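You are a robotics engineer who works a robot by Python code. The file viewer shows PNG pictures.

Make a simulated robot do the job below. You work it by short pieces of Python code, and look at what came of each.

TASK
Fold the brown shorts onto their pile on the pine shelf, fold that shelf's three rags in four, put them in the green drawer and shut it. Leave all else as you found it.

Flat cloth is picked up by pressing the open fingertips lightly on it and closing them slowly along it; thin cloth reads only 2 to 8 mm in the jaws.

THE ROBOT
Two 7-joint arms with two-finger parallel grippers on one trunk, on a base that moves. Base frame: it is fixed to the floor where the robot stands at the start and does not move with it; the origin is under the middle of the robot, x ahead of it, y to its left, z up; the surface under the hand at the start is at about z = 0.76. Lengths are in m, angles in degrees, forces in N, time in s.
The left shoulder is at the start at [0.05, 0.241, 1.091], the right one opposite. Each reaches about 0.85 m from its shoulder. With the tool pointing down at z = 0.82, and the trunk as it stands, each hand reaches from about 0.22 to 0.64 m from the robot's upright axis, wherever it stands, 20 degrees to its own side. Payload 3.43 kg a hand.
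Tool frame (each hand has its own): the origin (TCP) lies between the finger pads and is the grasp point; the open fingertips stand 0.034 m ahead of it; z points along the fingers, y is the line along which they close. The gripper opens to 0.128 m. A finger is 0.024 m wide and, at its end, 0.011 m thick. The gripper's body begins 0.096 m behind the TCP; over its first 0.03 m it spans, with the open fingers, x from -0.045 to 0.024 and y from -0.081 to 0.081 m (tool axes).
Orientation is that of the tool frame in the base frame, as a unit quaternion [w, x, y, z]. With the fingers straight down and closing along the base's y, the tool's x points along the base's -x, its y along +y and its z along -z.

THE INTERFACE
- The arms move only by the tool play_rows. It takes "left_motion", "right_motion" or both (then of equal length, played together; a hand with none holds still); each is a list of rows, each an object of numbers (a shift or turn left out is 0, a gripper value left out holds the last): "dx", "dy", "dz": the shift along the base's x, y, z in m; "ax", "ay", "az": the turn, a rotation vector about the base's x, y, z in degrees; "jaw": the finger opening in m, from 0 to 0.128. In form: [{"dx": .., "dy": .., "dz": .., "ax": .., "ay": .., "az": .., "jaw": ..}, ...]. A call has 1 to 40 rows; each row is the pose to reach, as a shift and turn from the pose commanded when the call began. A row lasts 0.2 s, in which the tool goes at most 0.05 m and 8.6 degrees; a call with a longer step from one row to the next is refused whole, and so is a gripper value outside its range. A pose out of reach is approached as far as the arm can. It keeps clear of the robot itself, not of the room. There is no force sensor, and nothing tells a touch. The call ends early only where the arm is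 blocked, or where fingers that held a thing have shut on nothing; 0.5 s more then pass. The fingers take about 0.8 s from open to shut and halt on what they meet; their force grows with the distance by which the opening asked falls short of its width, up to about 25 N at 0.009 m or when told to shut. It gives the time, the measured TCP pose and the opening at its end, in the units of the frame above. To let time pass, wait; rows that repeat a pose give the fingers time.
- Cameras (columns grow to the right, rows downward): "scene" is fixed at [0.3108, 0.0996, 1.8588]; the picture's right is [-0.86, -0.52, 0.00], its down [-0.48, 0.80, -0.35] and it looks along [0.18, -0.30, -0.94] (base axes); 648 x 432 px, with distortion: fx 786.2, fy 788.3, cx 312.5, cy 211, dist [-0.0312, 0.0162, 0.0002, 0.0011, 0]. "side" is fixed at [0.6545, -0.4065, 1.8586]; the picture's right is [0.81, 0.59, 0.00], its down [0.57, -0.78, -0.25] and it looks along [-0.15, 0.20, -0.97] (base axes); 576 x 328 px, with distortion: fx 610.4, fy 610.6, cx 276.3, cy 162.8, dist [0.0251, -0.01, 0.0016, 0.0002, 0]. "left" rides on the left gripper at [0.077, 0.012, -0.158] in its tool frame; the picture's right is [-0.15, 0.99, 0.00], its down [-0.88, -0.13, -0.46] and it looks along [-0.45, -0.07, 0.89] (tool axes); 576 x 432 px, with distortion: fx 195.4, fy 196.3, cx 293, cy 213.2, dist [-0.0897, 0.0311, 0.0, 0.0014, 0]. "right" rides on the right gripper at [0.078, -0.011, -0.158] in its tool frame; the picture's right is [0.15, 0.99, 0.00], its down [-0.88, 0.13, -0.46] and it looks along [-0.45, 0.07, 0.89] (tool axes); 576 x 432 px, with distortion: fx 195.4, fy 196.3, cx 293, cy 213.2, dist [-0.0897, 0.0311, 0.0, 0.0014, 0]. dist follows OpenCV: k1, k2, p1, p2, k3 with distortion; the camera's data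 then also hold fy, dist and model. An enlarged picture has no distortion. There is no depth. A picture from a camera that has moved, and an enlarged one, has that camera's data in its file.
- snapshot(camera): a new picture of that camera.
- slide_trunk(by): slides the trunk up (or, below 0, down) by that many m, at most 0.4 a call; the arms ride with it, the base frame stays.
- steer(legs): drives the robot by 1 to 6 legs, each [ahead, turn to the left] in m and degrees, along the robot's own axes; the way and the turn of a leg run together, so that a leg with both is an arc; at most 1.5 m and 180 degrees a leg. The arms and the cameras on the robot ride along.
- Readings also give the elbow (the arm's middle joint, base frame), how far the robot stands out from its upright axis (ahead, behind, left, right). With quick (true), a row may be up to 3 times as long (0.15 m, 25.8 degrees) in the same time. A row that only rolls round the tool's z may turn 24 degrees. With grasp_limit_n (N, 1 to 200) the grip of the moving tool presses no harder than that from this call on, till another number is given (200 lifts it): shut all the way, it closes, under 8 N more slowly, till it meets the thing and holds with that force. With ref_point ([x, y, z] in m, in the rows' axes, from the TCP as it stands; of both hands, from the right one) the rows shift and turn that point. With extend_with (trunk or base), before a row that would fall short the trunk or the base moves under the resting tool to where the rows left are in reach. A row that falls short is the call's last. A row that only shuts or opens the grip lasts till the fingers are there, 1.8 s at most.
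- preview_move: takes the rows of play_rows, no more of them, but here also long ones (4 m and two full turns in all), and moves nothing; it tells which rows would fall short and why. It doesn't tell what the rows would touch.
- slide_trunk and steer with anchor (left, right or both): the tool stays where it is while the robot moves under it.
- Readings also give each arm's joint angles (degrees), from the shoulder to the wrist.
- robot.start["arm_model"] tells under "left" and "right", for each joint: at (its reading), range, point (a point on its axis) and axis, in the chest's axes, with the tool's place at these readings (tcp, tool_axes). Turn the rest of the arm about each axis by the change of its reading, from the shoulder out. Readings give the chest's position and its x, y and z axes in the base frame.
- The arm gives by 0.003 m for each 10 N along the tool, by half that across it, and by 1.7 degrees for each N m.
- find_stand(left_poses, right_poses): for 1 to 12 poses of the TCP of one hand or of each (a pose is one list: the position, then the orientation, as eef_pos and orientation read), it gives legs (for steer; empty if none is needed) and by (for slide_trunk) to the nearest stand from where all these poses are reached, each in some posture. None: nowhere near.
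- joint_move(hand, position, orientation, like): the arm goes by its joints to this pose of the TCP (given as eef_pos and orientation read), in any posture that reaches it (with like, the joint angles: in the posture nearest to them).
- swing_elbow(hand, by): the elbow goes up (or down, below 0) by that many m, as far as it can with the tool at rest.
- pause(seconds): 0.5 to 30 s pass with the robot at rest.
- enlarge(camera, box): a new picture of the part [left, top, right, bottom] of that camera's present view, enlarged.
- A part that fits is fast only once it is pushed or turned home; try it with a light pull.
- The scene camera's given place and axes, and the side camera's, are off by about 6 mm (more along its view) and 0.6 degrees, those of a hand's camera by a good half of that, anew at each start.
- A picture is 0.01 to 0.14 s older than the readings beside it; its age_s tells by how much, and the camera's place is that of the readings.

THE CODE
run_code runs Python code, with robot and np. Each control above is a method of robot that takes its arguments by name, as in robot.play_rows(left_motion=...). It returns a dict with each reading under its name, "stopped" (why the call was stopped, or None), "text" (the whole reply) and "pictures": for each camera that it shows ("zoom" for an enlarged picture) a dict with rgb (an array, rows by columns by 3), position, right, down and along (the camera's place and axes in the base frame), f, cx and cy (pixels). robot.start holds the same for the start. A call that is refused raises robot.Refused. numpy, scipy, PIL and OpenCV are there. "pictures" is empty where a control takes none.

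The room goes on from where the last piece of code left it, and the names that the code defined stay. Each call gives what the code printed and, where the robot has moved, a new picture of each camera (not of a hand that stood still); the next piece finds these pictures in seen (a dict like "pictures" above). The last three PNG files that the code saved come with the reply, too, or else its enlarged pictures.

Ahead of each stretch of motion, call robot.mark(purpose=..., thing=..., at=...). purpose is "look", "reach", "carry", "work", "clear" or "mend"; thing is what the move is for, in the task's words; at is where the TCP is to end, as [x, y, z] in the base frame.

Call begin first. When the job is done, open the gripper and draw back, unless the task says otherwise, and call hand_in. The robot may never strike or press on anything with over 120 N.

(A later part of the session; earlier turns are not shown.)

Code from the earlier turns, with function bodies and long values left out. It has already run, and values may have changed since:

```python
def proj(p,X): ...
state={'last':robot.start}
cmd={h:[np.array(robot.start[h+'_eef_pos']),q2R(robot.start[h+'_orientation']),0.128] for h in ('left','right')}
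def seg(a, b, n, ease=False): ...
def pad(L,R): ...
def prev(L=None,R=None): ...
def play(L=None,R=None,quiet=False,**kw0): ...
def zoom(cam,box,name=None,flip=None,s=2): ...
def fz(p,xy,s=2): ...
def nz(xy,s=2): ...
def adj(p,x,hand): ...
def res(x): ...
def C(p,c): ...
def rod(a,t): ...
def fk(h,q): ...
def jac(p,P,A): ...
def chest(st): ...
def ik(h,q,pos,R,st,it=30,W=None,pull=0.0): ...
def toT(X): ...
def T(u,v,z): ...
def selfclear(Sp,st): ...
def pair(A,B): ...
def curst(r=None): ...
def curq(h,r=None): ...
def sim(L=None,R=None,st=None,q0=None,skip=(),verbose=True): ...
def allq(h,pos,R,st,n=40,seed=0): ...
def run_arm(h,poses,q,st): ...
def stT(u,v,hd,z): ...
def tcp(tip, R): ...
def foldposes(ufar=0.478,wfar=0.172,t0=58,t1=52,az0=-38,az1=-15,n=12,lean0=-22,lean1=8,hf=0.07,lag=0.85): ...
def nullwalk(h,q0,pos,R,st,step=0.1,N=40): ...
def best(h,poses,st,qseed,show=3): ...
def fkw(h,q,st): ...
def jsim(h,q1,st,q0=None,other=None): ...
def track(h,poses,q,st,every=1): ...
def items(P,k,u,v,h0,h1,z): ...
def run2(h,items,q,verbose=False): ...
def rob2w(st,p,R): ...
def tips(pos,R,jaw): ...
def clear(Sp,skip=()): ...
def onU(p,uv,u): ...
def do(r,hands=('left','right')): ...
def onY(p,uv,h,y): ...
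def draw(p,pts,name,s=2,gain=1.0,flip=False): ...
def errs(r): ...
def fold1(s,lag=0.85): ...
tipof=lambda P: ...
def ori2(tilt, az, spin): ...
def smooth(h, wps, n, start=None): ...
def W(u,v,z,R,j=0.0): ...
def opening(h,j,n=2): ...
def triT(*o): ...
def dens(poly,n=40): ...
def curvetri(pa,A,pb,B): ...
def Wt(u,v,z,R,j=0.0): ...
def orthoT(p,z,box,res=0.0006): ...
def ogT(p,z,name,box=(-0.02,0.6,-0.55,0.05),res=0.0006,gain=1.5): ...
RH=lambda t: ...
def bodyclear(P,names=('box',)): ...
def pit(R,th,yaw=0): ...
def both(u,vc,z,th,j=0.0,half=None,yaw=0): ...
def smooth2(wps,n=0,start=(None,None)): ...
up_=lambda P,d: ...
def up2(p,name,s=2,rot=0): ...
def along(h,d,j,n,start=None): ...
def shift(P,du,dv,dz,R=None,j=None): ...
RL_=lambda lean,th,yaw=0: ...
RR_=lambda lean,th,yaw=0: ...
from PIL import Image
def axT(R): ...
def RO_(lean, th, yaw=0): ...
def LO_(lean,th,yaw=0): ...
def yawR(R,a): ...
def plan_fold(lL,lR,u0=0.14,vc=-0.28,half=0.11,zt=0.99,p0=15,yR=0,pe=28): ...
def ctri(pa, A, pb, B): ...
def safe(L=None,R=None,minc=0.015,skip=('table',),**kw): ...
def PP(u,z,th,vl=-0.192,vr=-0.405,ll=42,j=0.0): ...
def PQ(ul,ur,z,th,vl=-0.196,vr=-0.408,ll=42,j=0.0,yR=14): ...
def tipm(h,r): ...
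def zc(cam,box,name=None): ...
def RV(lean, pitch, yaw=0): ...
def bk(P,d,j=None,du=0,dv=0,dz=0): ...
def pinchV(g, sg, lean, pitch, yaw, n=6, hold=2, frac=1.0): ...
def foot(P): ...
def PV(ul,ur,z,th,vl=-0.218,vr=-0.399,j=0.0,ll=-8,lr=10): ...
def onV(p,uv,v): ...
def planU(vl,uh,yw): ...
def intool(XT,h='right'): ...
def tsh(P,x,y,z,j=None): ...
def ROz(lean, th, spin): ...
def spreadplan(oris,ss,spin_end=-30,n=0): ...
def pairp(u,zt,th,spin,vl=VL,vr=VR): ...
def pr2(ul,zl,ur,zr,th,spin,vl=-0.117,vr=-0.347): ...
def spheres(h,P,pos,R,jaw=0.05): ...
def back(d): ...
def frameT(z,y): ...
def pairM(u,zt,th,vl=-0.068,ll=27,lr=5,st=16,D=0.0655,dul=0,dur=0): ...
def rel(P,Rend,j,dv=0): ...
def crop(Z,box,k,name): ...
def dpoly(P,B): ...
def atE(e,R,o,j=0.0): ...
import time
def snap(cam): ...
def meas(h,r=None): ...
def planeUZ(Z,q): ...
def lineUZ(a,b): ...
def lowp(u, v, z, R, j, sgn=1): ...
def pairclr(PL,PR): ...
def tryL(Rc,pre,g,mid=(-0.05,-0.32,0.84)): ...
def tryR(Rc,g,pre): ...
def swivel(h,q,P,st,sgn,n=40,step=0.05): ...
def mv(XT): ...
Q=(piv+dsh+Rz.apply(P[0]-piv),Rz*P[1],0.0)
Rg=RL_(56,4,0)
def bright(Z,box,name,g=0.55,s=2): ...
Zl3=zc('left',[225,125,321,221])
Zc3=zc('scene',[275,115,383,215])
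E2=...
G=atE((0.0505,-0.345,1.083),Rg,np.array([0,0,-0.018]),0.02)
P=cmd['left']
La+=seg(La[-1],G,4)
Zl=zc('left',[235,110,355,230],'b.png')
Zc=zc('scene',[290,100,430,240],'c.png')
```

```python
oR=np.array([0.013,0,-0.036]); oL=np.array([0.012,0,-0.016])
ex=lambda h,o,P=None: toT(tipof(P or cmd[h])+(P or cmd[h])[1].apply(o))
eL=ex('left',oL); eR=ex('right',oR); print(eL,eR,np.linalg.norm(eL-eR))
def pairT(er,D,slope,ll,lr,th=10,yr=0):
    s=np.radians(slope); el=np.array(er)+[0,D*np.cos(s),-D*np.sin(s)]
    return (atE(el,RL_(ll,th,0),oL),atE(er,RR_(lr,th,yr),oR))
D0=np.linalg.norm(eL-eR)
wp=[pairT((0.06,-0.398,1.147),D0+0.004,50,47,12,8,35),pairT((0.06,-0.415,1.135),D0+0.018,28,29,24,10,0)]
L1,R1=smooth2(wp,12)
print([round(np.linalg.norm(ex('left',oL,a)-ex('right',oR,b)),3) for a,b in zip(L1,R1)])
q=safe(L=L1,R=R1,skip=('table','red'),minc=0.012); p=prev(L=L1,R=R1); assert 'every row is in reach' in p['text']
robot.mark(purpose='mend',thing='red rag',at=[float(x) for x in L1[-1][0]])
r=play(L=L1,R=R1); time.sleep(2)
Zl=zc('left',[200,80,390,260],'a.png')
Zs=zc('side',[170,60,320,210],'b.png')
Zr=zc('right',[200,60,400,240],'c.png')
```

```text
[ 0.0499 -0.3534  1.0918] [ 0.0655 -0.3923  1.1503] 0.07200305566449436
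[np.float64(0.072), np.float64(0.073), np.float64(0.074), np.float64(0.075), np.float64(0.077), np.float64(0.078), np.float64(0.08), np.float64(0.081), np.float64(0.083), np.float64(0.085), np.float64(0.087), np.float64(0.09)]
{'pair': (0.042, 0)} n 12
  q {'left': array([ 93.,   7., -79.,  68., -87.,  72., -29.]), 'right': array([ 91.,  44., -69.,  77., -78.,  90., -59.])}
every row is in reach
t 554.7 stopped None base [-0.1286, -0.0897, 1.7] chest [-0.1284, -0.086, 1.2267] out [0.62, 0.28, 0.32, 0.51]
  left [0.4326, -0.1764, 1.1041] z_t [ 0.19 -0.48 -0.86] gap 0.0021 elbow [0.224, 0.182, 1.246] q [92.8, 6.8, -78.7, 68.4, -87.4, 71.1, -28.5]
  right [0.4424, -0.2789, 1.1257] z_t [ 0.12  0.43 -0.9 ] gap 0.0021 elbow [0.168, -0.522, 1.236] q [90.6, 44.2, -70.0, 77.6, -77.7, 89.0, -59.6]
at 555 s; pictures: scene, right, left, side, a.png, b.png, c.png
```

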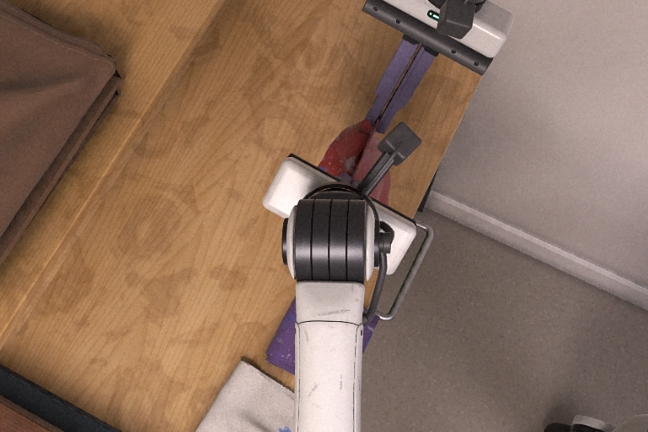

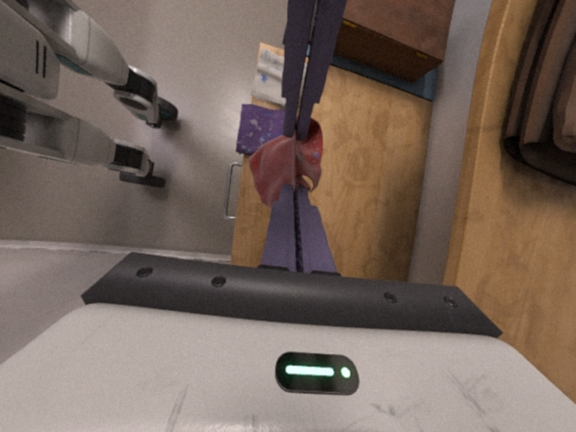

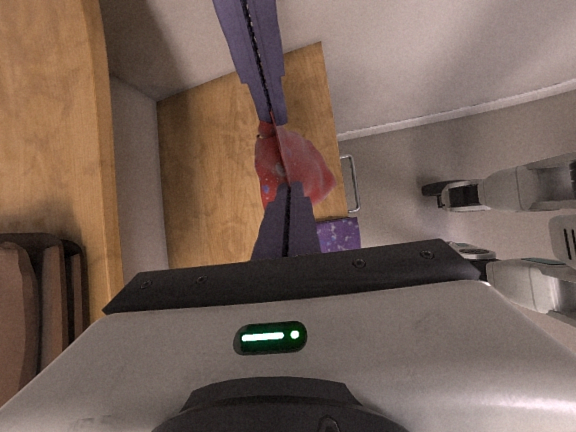

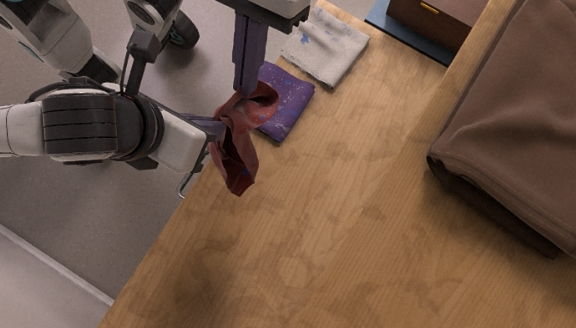

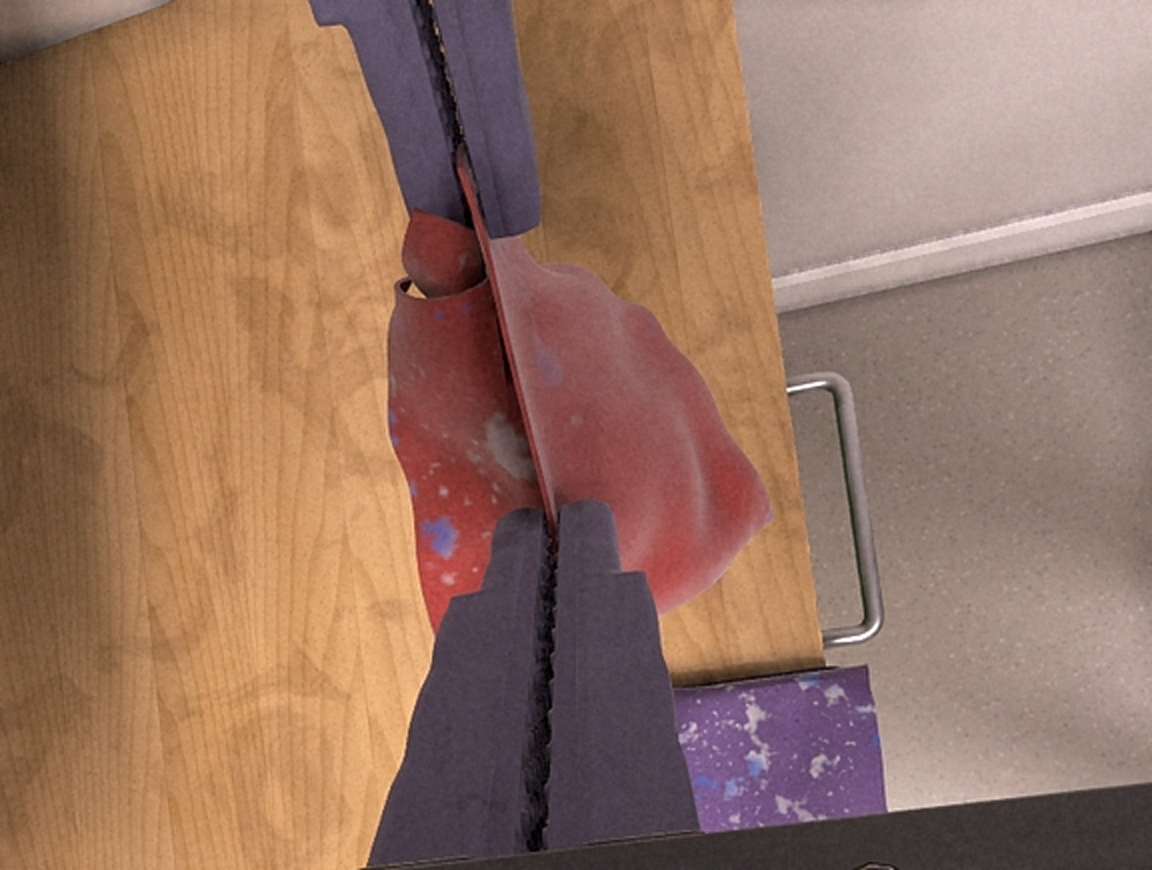

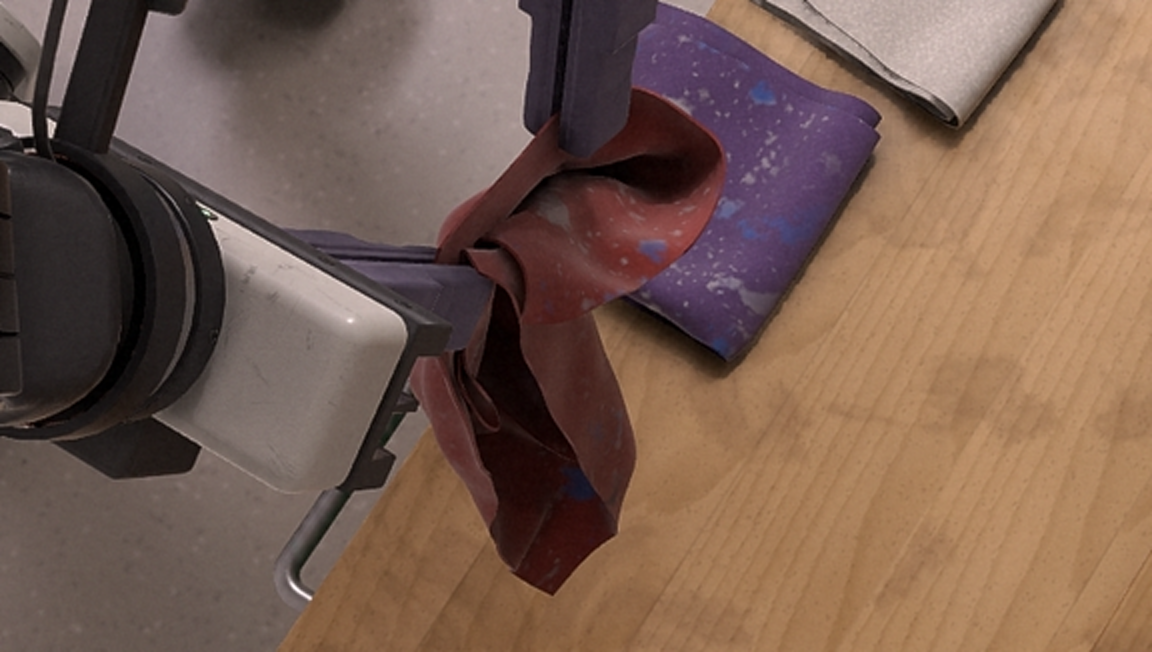

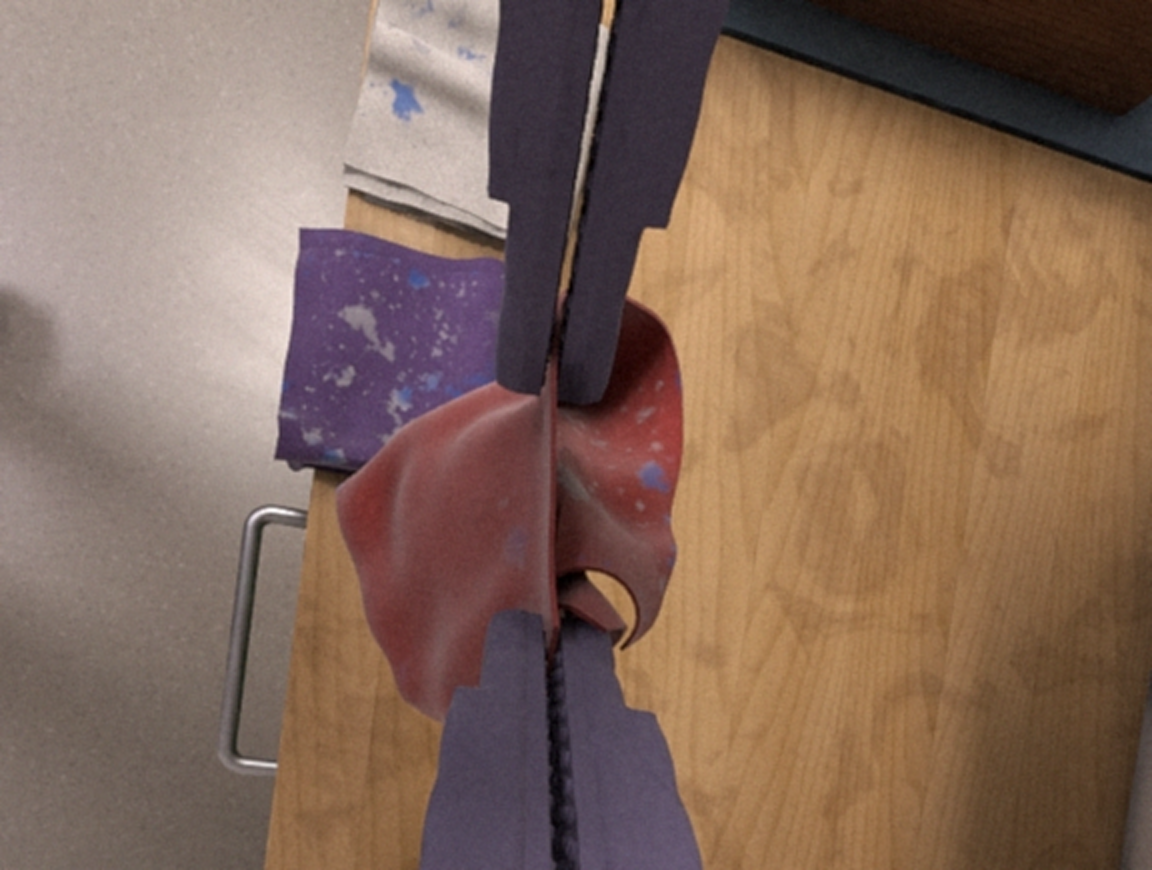

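```python
def depthmarks(Z,h,x=0.012):
    P=cmd[h]
    for d in (0.0,0.008,0.012,0.016,0.02,0.025,0.03): print(d,(proj(Z,tipof(P)+P[1].apply([x,0,-d]))[0]*2).round(),end='; ')
    print()
depthmarks(Zl,'left'); depthmarks(Zr,'left'); depthmarks(Zs,'left')
Zr2=zc('right',[250,95,346,191],'a.png'); depthmarks(Zr2,'left')
```

```text
0.0 [565. 534.]; 0.008 [564. 546.]; 0.012 [564. 553.]; 0.016 [564. 559.]; 0.02 [564. 566.]; 0.025 [564. 575.]; 0.03 [563. 585.]; 
0.0 [544. 408.]; 0.008 [548. 382.]; 0.012 [550. 368.]; 0.016 [552. 354.]; 0.02 [555. 339.]; 0.025 [558. 319.]; 0.03 [561. 299.]; 
0.0 [563. 145.]; 0.008 [565. 125.]; 0.012 [566. 115.]; 0.016 [567. 105.]; 0.02 [568.  95.]; 0.025 [569.  82.]; 0.03 [571.  70.]; 
0.0 [532. 424.]; 0.008 [540. 374.]; 0.012 [544. 348.]; 0.016 [548. 321.]; 0.02 [553. 293.]; 0.025 [559. 256.]; 0.03 [565. 218.];
at 555 s; pictures: a.png
```

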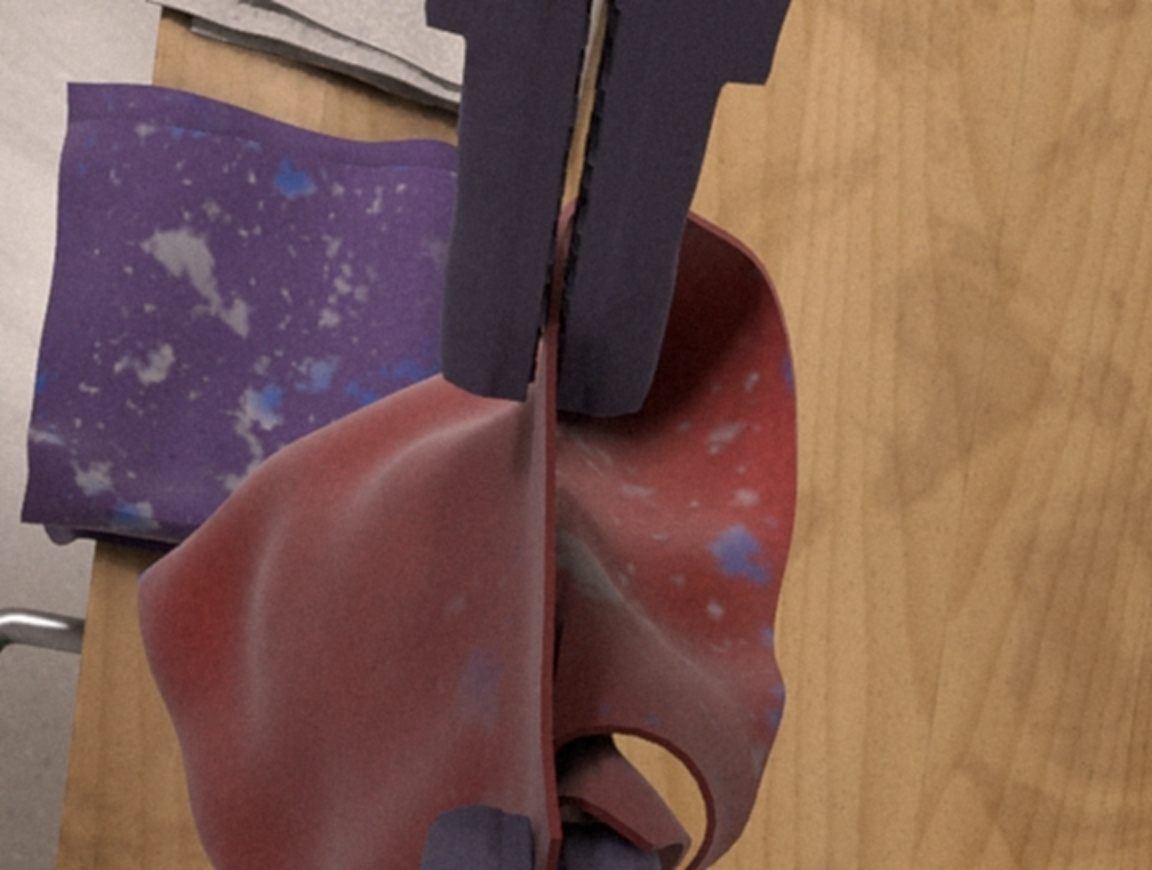

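```python
wp=[pairT((0.06,-0.43,1.13),0.15,20,17,24,10,0)]
L1,R1=smooth2(wp,10)
q=safe(L=L1,R=R1,skip=('table','red'),minc=0.012); p=prev(L=L1,R=R1); assert 'every row is in reach' in p['text']
robot.mark(purpose='mend',thing='red rag',at=[float(x) for x in L1[-1][0]])
r=play(L=L1,R=R1); time.sleep(2)
Zl=zc('left',[200,60,390,260],'a.png')
Zs=zc('side',[170,30,330,210],'b.png')
Zr=zc('right',[200,30,400,230],'c.png'); depthmarks(Zr,'left'); depthmarks(Zs,'left')
```

```text
{} n 10
  q {'left': array([ 96.,   7., -83.,  69., -88.,  80., -26.]), 'right': array([ 90.,  46., -70.,  77., -78.,  90., -62.])}
every row is in reach
!!! t: 557.5
left_eef_pos: [0.4282, -0.1291, 1.0914]
left_orientation: [0.036, 0.713, -0.68, 0.168]
left_finger_gap: 0.0
left_joint angles: [96.2, 7.6, -83.0, 69.3, -88.6, 79.8, -26.3]
left_elbow: [0.222, 0.186, 1.263]
right_eef_pos: [0.4442, -0.2974, 1.1232]
right_orientation: [-0.095, 0.649, 0.726, 0.206]
right_finger_gap: 0.0021
right_joint angles: [90.2, 45.8, -69.8, 76.8, -77.8, 89.6, -61.9]
right_elbow: [0.163, -0.529, 1.234]
left joints allow a turn about the tool's z of: [140.0, -200.0]
right joints allow a turn about the tool's z of: [240.0, -110.0]
trunk travel left (down, up): [-0.398, 0.003]
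robot x, y, heading: [-0.1286, -0.0897, 1.7]
stands out: [0.62, 0.28, 0.33, 0.52]
chest position: [-0.1285, -0.0858, 1.2267]
chest axes: [[0.9997, 0.026, 0.0], [-0.026, 0.9997, 0.0], [0.0, 0.0, 1.0]]
stopped in row 10 (left hand): the held thing left the tool; the commanded pose is now the measured one
0.0 [567. 270.]; 0.008 [570. 245.]; 0.012 [572. 231.]; 0.016 [574. 217.]; 0.02 [576. 203.]; 0.025 [579. 184.]; 0.03 [582. 164.]; 
0.0 [620. 143.]; 0.008 [620. 129.]; 0.012 [620. 122.]; 0.016 [620. 114.]; 0.02 [620. 107.]; 0.025 [619.  98.]; 0.03 [619.  89.];
at 560 s; pictures: scene, right, left, side, a.png, b.png, c.png
```

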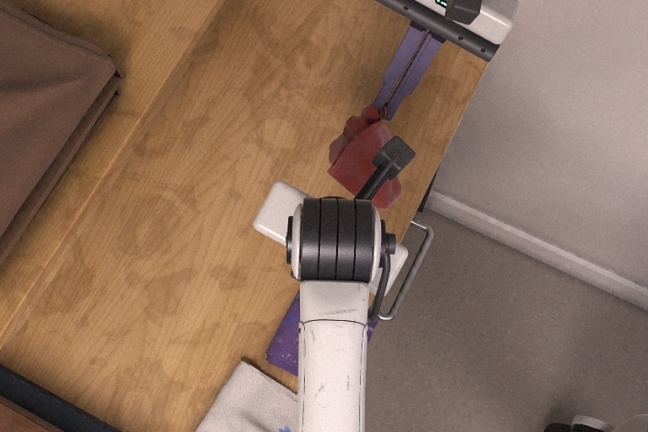

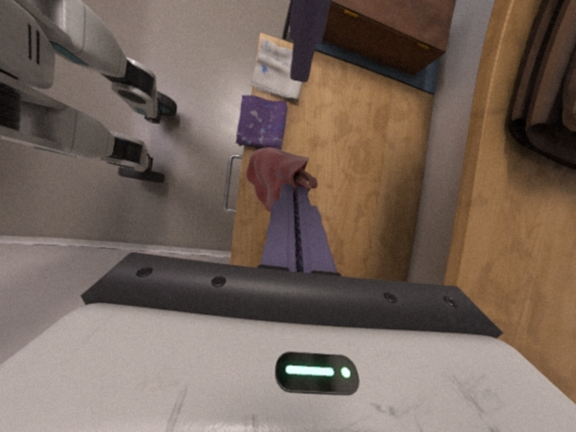

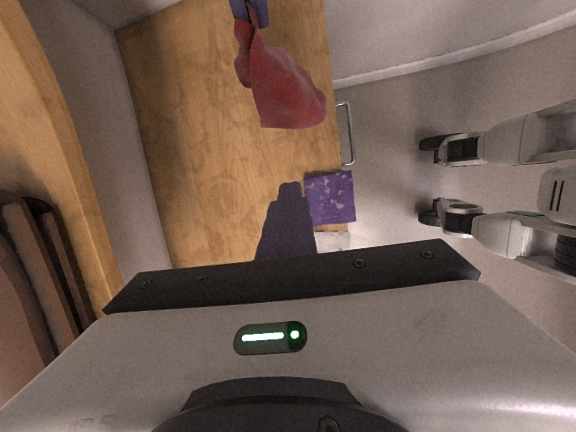

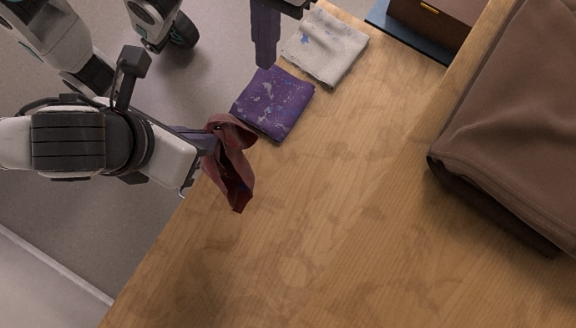

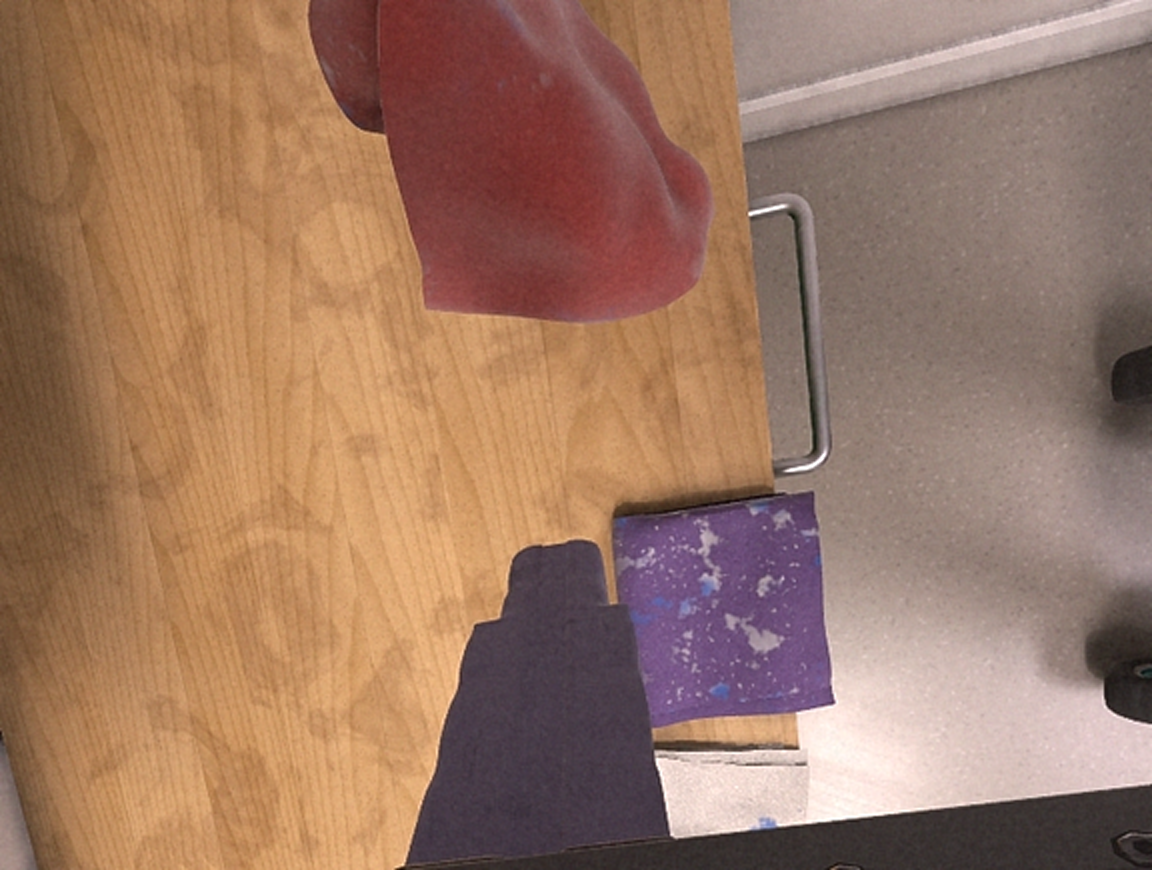

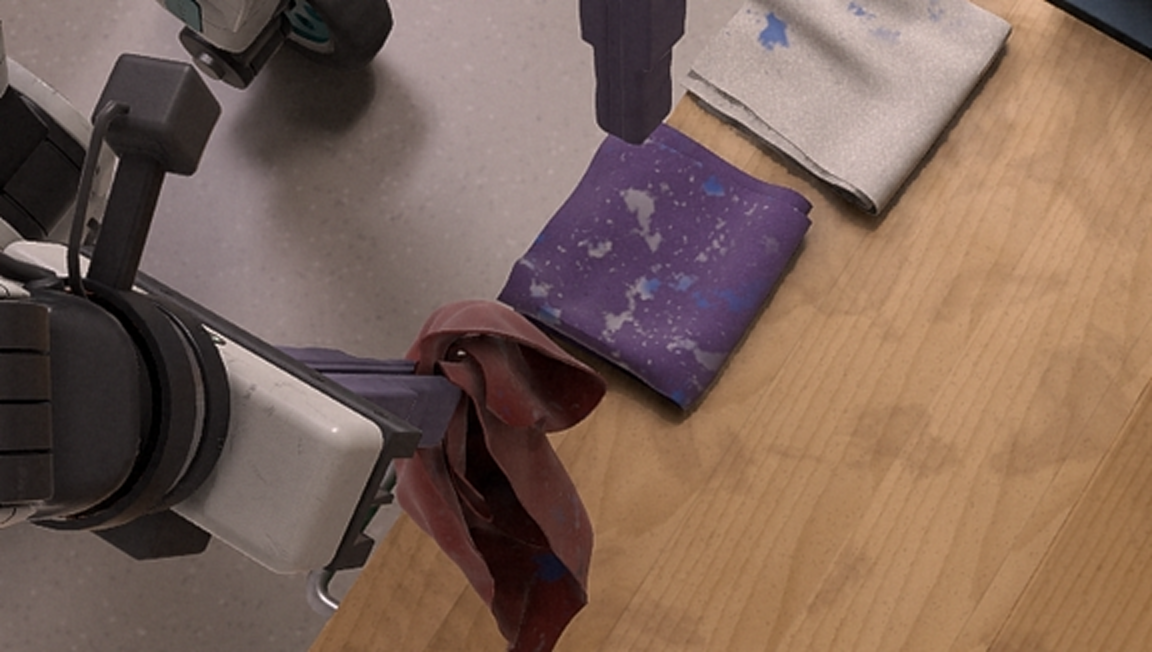

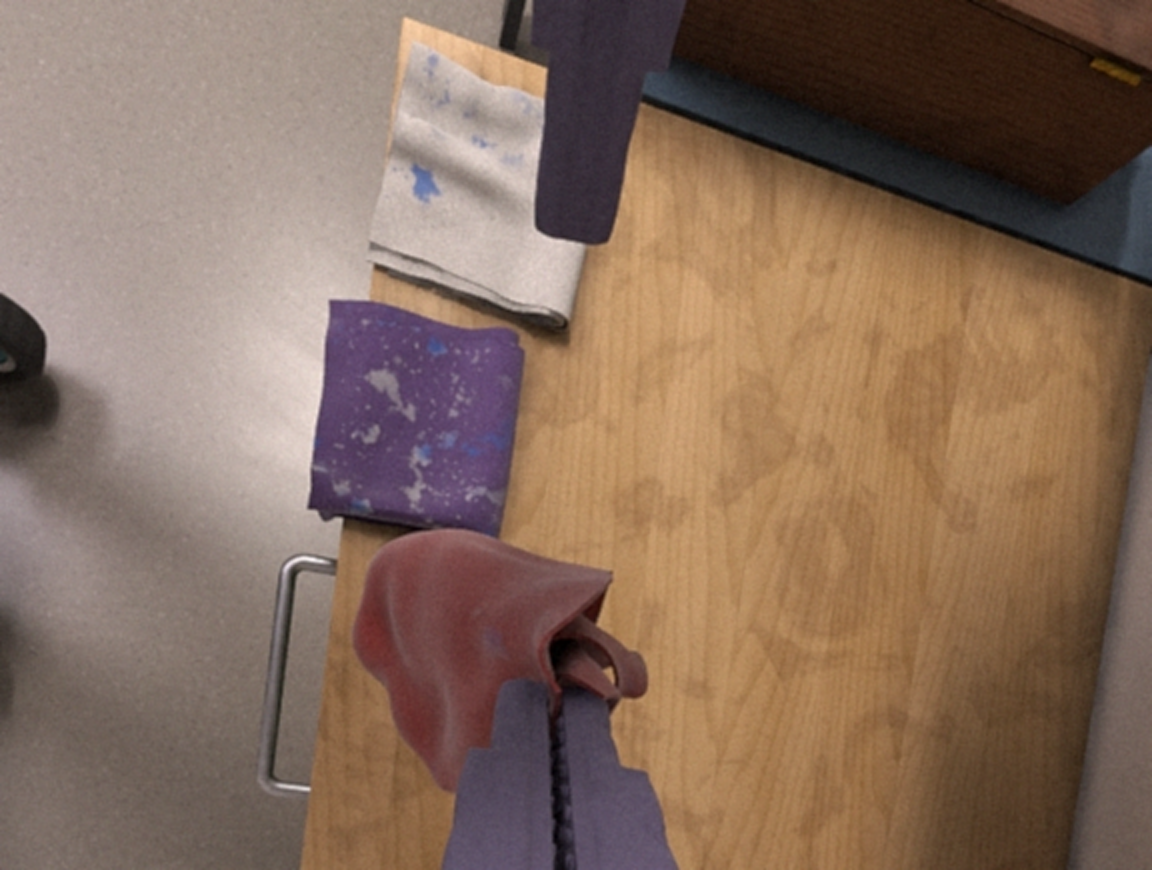

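```python
cmd['right'][2]=0.0; cmd['left'][2]=0.0
Zs=zc('side',[190,105,290,220],'a.png')
Zc=zc('scene',[310,90,420,215],'b.png')
Zr=zc('right',[240,130,340,215],'c.png')
```

```text
at 560 s; pictures: a.png, b.png, c.png
```

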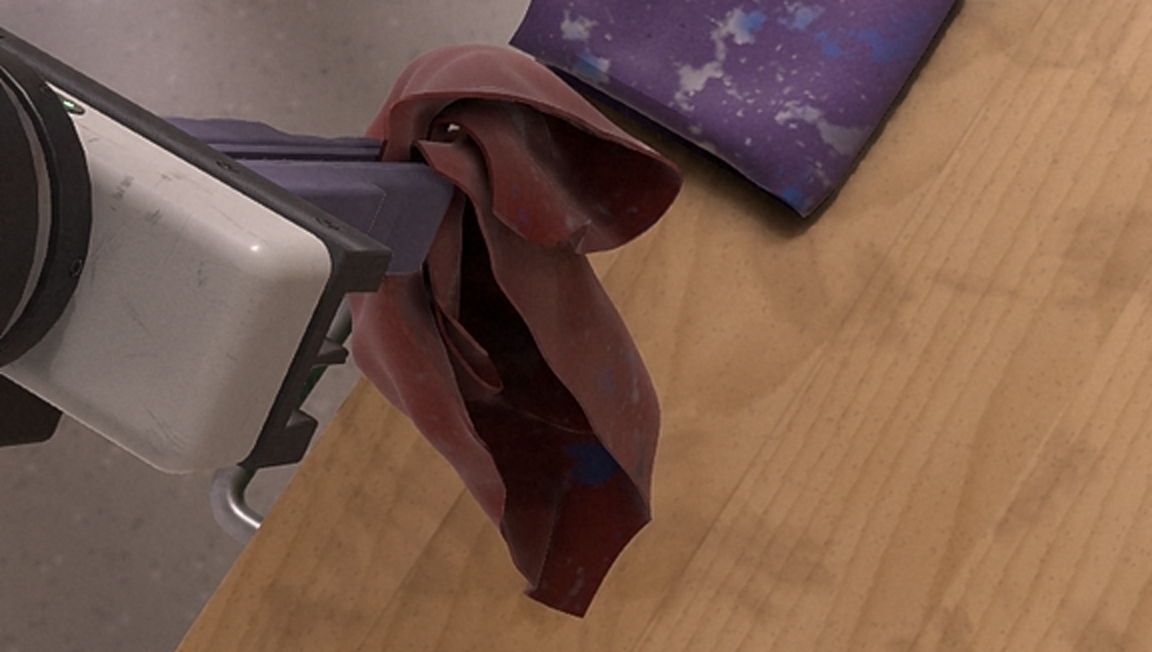

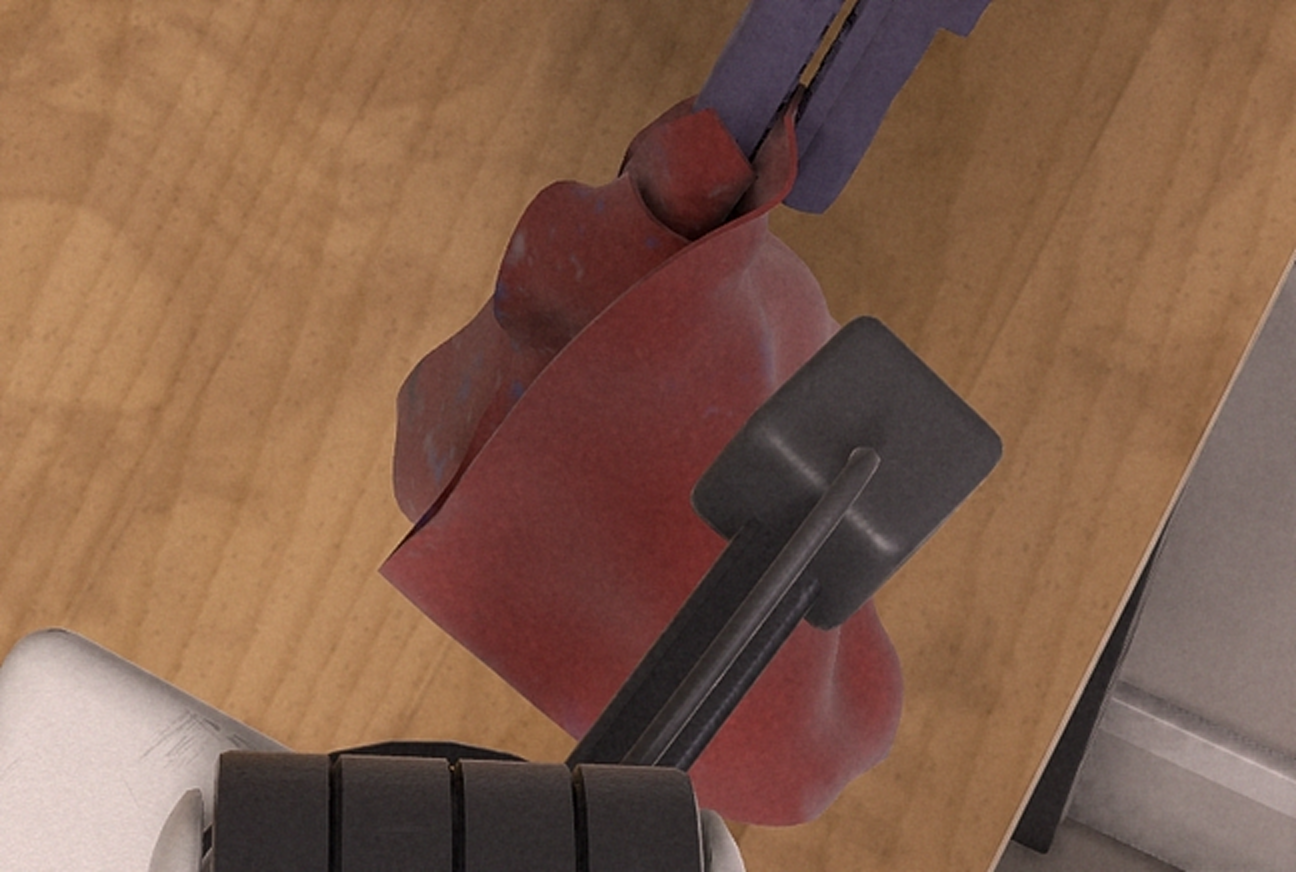

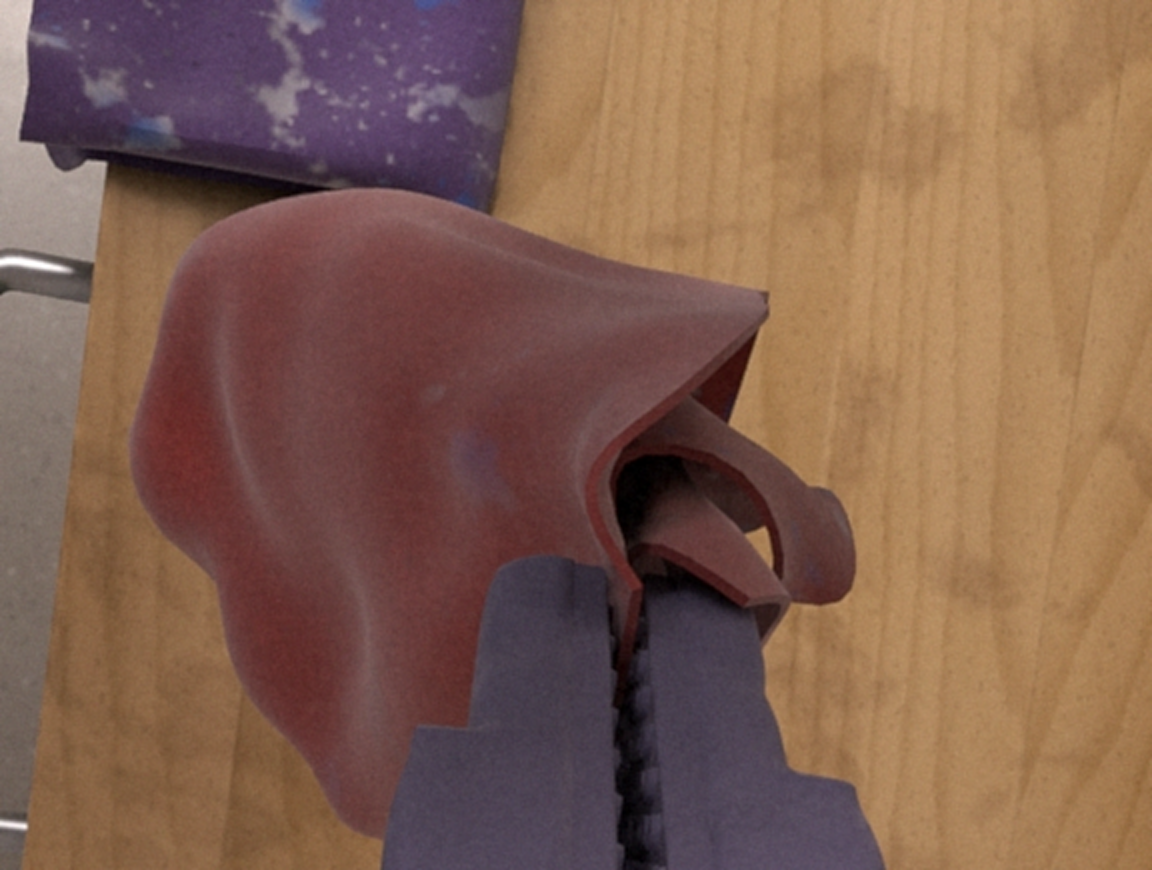

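```python
Rg=RL_(68,4,0)
e4=np.array([0.052,-0.335,1.06])
B=atE(e4+0.055*np.array([0,0.93,0.37]),Rg,np.array([0,0,-0.016]),0.03)
La,Ra=smooth2([(B,Q)],12)
G=atE(e4,Rg,np.array([0,0,-0.036]),0.02)
E_=shift(G,0.0,0.015,-0.13)
Lb=seg(B,G,4)+seg(G,E_,8)
q=sim(L=La+Lb,R=Ra+[Q]*len(Lb),skip=('red',)); p=prev(L=La+Lb,R=Ra+[Q]*len(Lb)); assert 'every row is in reach' in p['text']
q=safe(L=La,R=Ra,skip=('table','red'))
robot.mark(purpose='mend',thing='red rag',at=[float(x) for x in B[0]])
r=play(L=La,R=Ra,grasp_limit_n=200); time.sleep(2.8)
Zl=zc('left',[225,100,365,240],'a.png')
Zr=zc('right',[230,100,370,210],'b.png')
Zc=zc('scene',[290,110,420,250],'c.png')
```

```text
{} n 24
  q {'left': array([ 52.,  13., -62.,  61., -67.,  48., -78.]), 'right': array([  97.,   31.,  -73.,   66.,  -84.,  100., -117.])}
every row is in reach
{} n 12
  q {'left': array([ 65.,  26., -60.,  81., -67.,  53., -56.]), 'right': array([  97.,   31.,  -73.,   66.,  -84.,  100., -117.])}
t 563.5 stopped None base [-0.1286, -0.0897, 1.7] chest [-0.1285, -0.0859, 1.2267] out [0.62, 0.28, 0.44, 0.45]
  left [0.4208, -0.1249, 1.0875] z_t [ 0.1  -0.92 -0.37] gap 0.0311 elbow [0.175, 0.285, 1.115] q [64.9, 26.3, -59.8, 81.1, -67.3, 52.6, -55.9]
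  right [0.4573, -0.2532, 1.1481] z_t [ 0.07  0.24 -0.97] gap 0.0021 elbow [0.205, -0.459, 1.266] q [96.9, 30.5, -72.2, 65.1, -84.5, 100.3, -117.5]
at 564 s; pictures: scene, right, left, side, a.png, b.png, c.png
```

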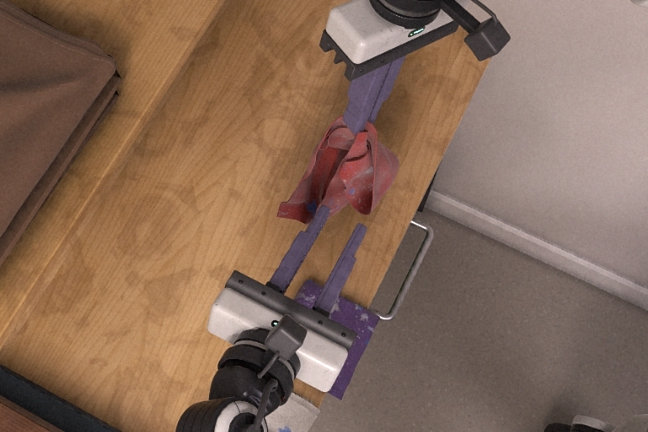

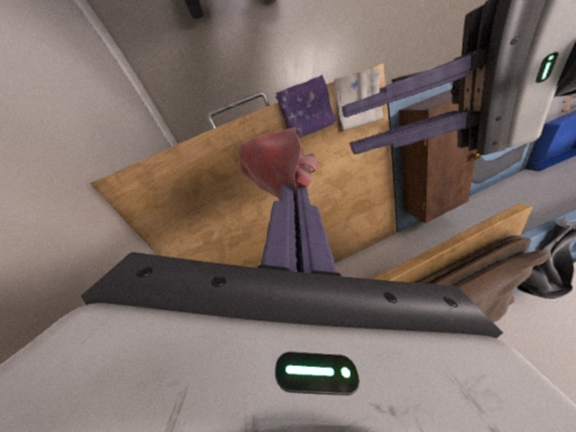

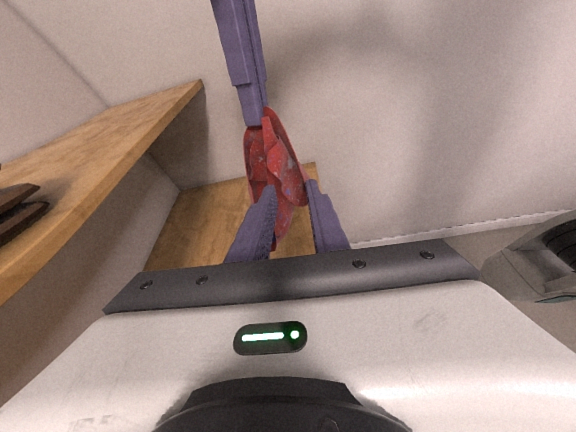

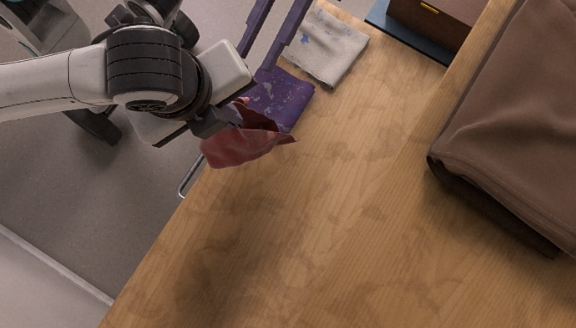

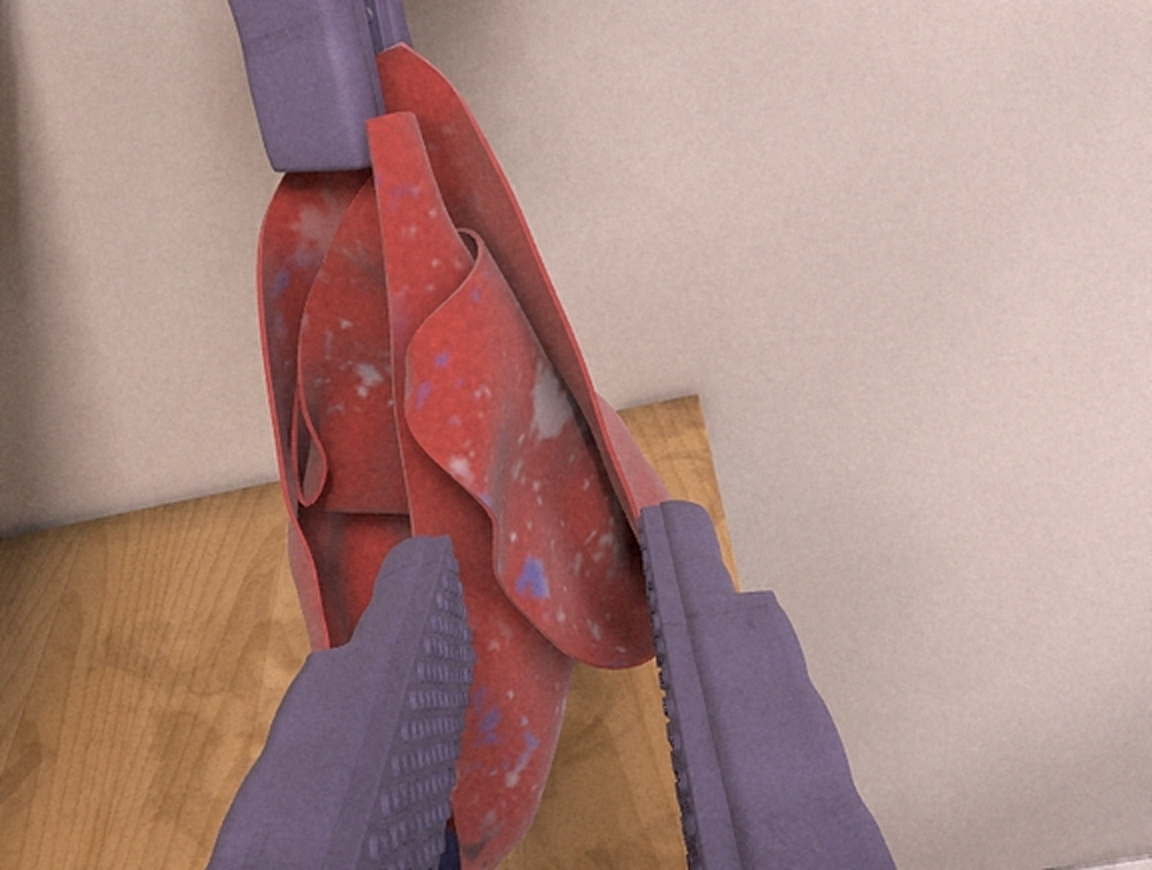

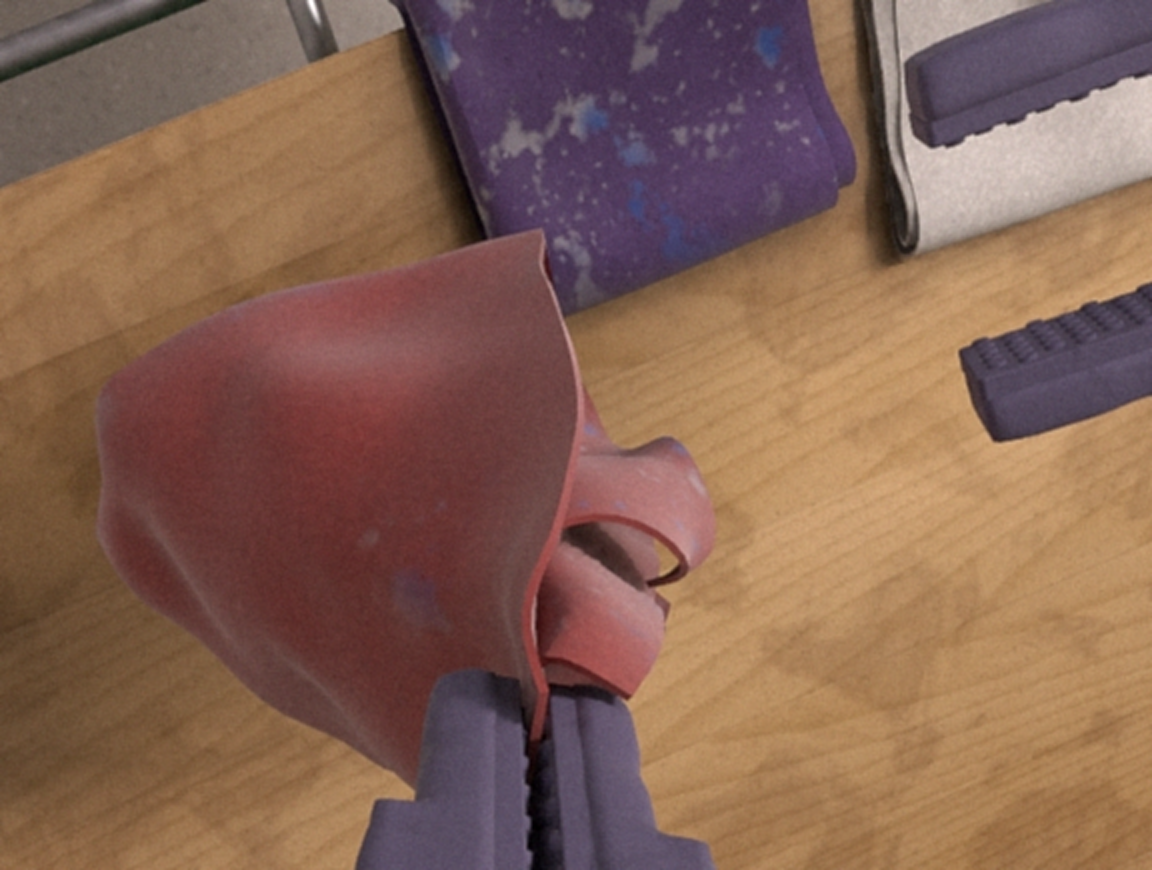

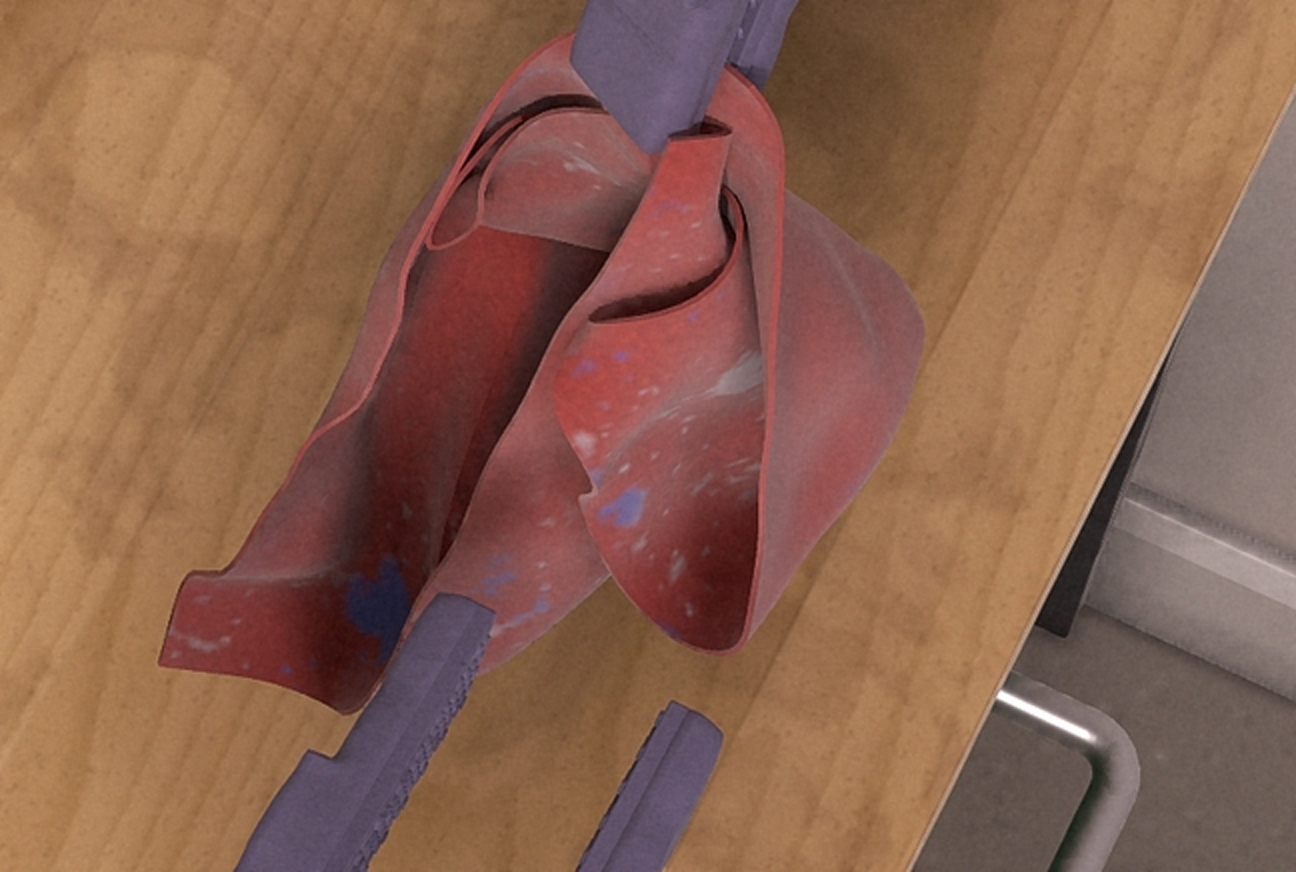

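```python
print('exit',triT((Zc,nz((727,66))),(Zr,nz((543,690))),(Zl,nz((402,45)))))
E=[o[0] for o in ctri(Zr,[(525,620),(545,560),(572,480),(582,400),(568,325),(545,260)],Zl,[(402,45),(445,78),(480,145),(540,275),(600,400),(640,520),(665,620)])]
E=[o[0] for o in ctri(Zc,[(775,125),(781,200),(774,300),(770,400),(766,500),(755,610)],Zr,[(543,690),(525,620),(545,560),(572,480),(582,400),(568,325),(545,260),(543,232)])]
print('blue',triT((Zc,nz((624,506))),(Zl,nz((533,577)))),'Bedge',triT((Zc,nz((583,440))),(Zl,nz((458,465))),(Zr,nz((695,478)))),'grey',triT((Zc,nz((735,380))),(Zl,nz((548,410)))))
```

```text
exit (array([ 0.0645, -0.385 ,  1.1393]), array([0.0035, 0.0038, 0.0009]))
(525, 620) [ 0.056 -0.382  1.127] 0.0
(545, 560) [ 0.053 -0.376  1.118] 0.0
(572, 480) [ 0.049 -0.367  1.105] 0.0
(582, 400) [ 0.044 -0.358  1.088] 0.0
(568, 325) [ 0.039 -0.35   1.062] 0.0
(545, 260) [ 0.036 -0.342  1.023] 0.0005
(775, 125) [ 0.058 -0.383  1.131] 0.0
(781, 200) [ 0.053 -0.376  1.12 ] 0.0
(774, 300) [ 0.048 -0.366  1.106] 0.0
(770, 400) [ 0.043 -0.357  1.086] 0.0
(766, 500) [ 0.038 -0.35   1.062] 0.0
(755, 610) [ 0.034 -0.343  1.029] 0.0
blue (array([ 0.0636, -0.3472,  1.0381]), array([0.0007, 0.0007])) Bedge (array([ 0.0688, -0.3412,  1.0758]), array([0.0009, 0.0026, 0.0033])) grey (array([ 0.0525, -0.3654,  1.0689]), array([0.0006, 0.0006]))
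at 564 s; pictures: none, as the robot has not moved
```

```python
import inspect
for h in ('left','right'): print(h,toT(tipof(cmd[h])).round(3),axT(cmd[h][1]).tolist(),cmd[h][2], np.degrees(curq(h)).round(0))
print(oL,oR)
```

```text
left [ 0.052 -0.299  1.074] [[-0.06, -0.37, 0.92], [-1.0, 0.0, -0.07], [0.03, -0.93, -0.37]] 0.03 [ 65.  26. -60.  81. -67.  53. -56.]
right [ 0.08  -0.39   1.115] [[-0.89, 0.46, 0.03], [0.46, 0.86, 0.24], [0.08, 0.23, -0.97]] 0.0 [  97.   30.  -72.   65.  -84.  100. -118.]
[ 0.012  0.    -0.016] [ 0.013  0.    -0.036]
at 564 s; pictures: none, as the robot has not moved
```

```python
ZL=zc('left',[150,60,450,285],'a.png')
ZR=zc('right',[150,100,450,325],'b.png')
ps=snap('scene'); c=proj(ps,T(0.05,-0.35,1.03))[0]; print(c)
ZS=zc('scene',[max(0,c[0]-120),max(0,c[1]-80),max(0,c[0]-120)+240,max(0,c[1]-80)+160],'c.png')
```

```text
[365.008  204.2297]
at 564 s; pictures: a.png, b.png, c.png
```

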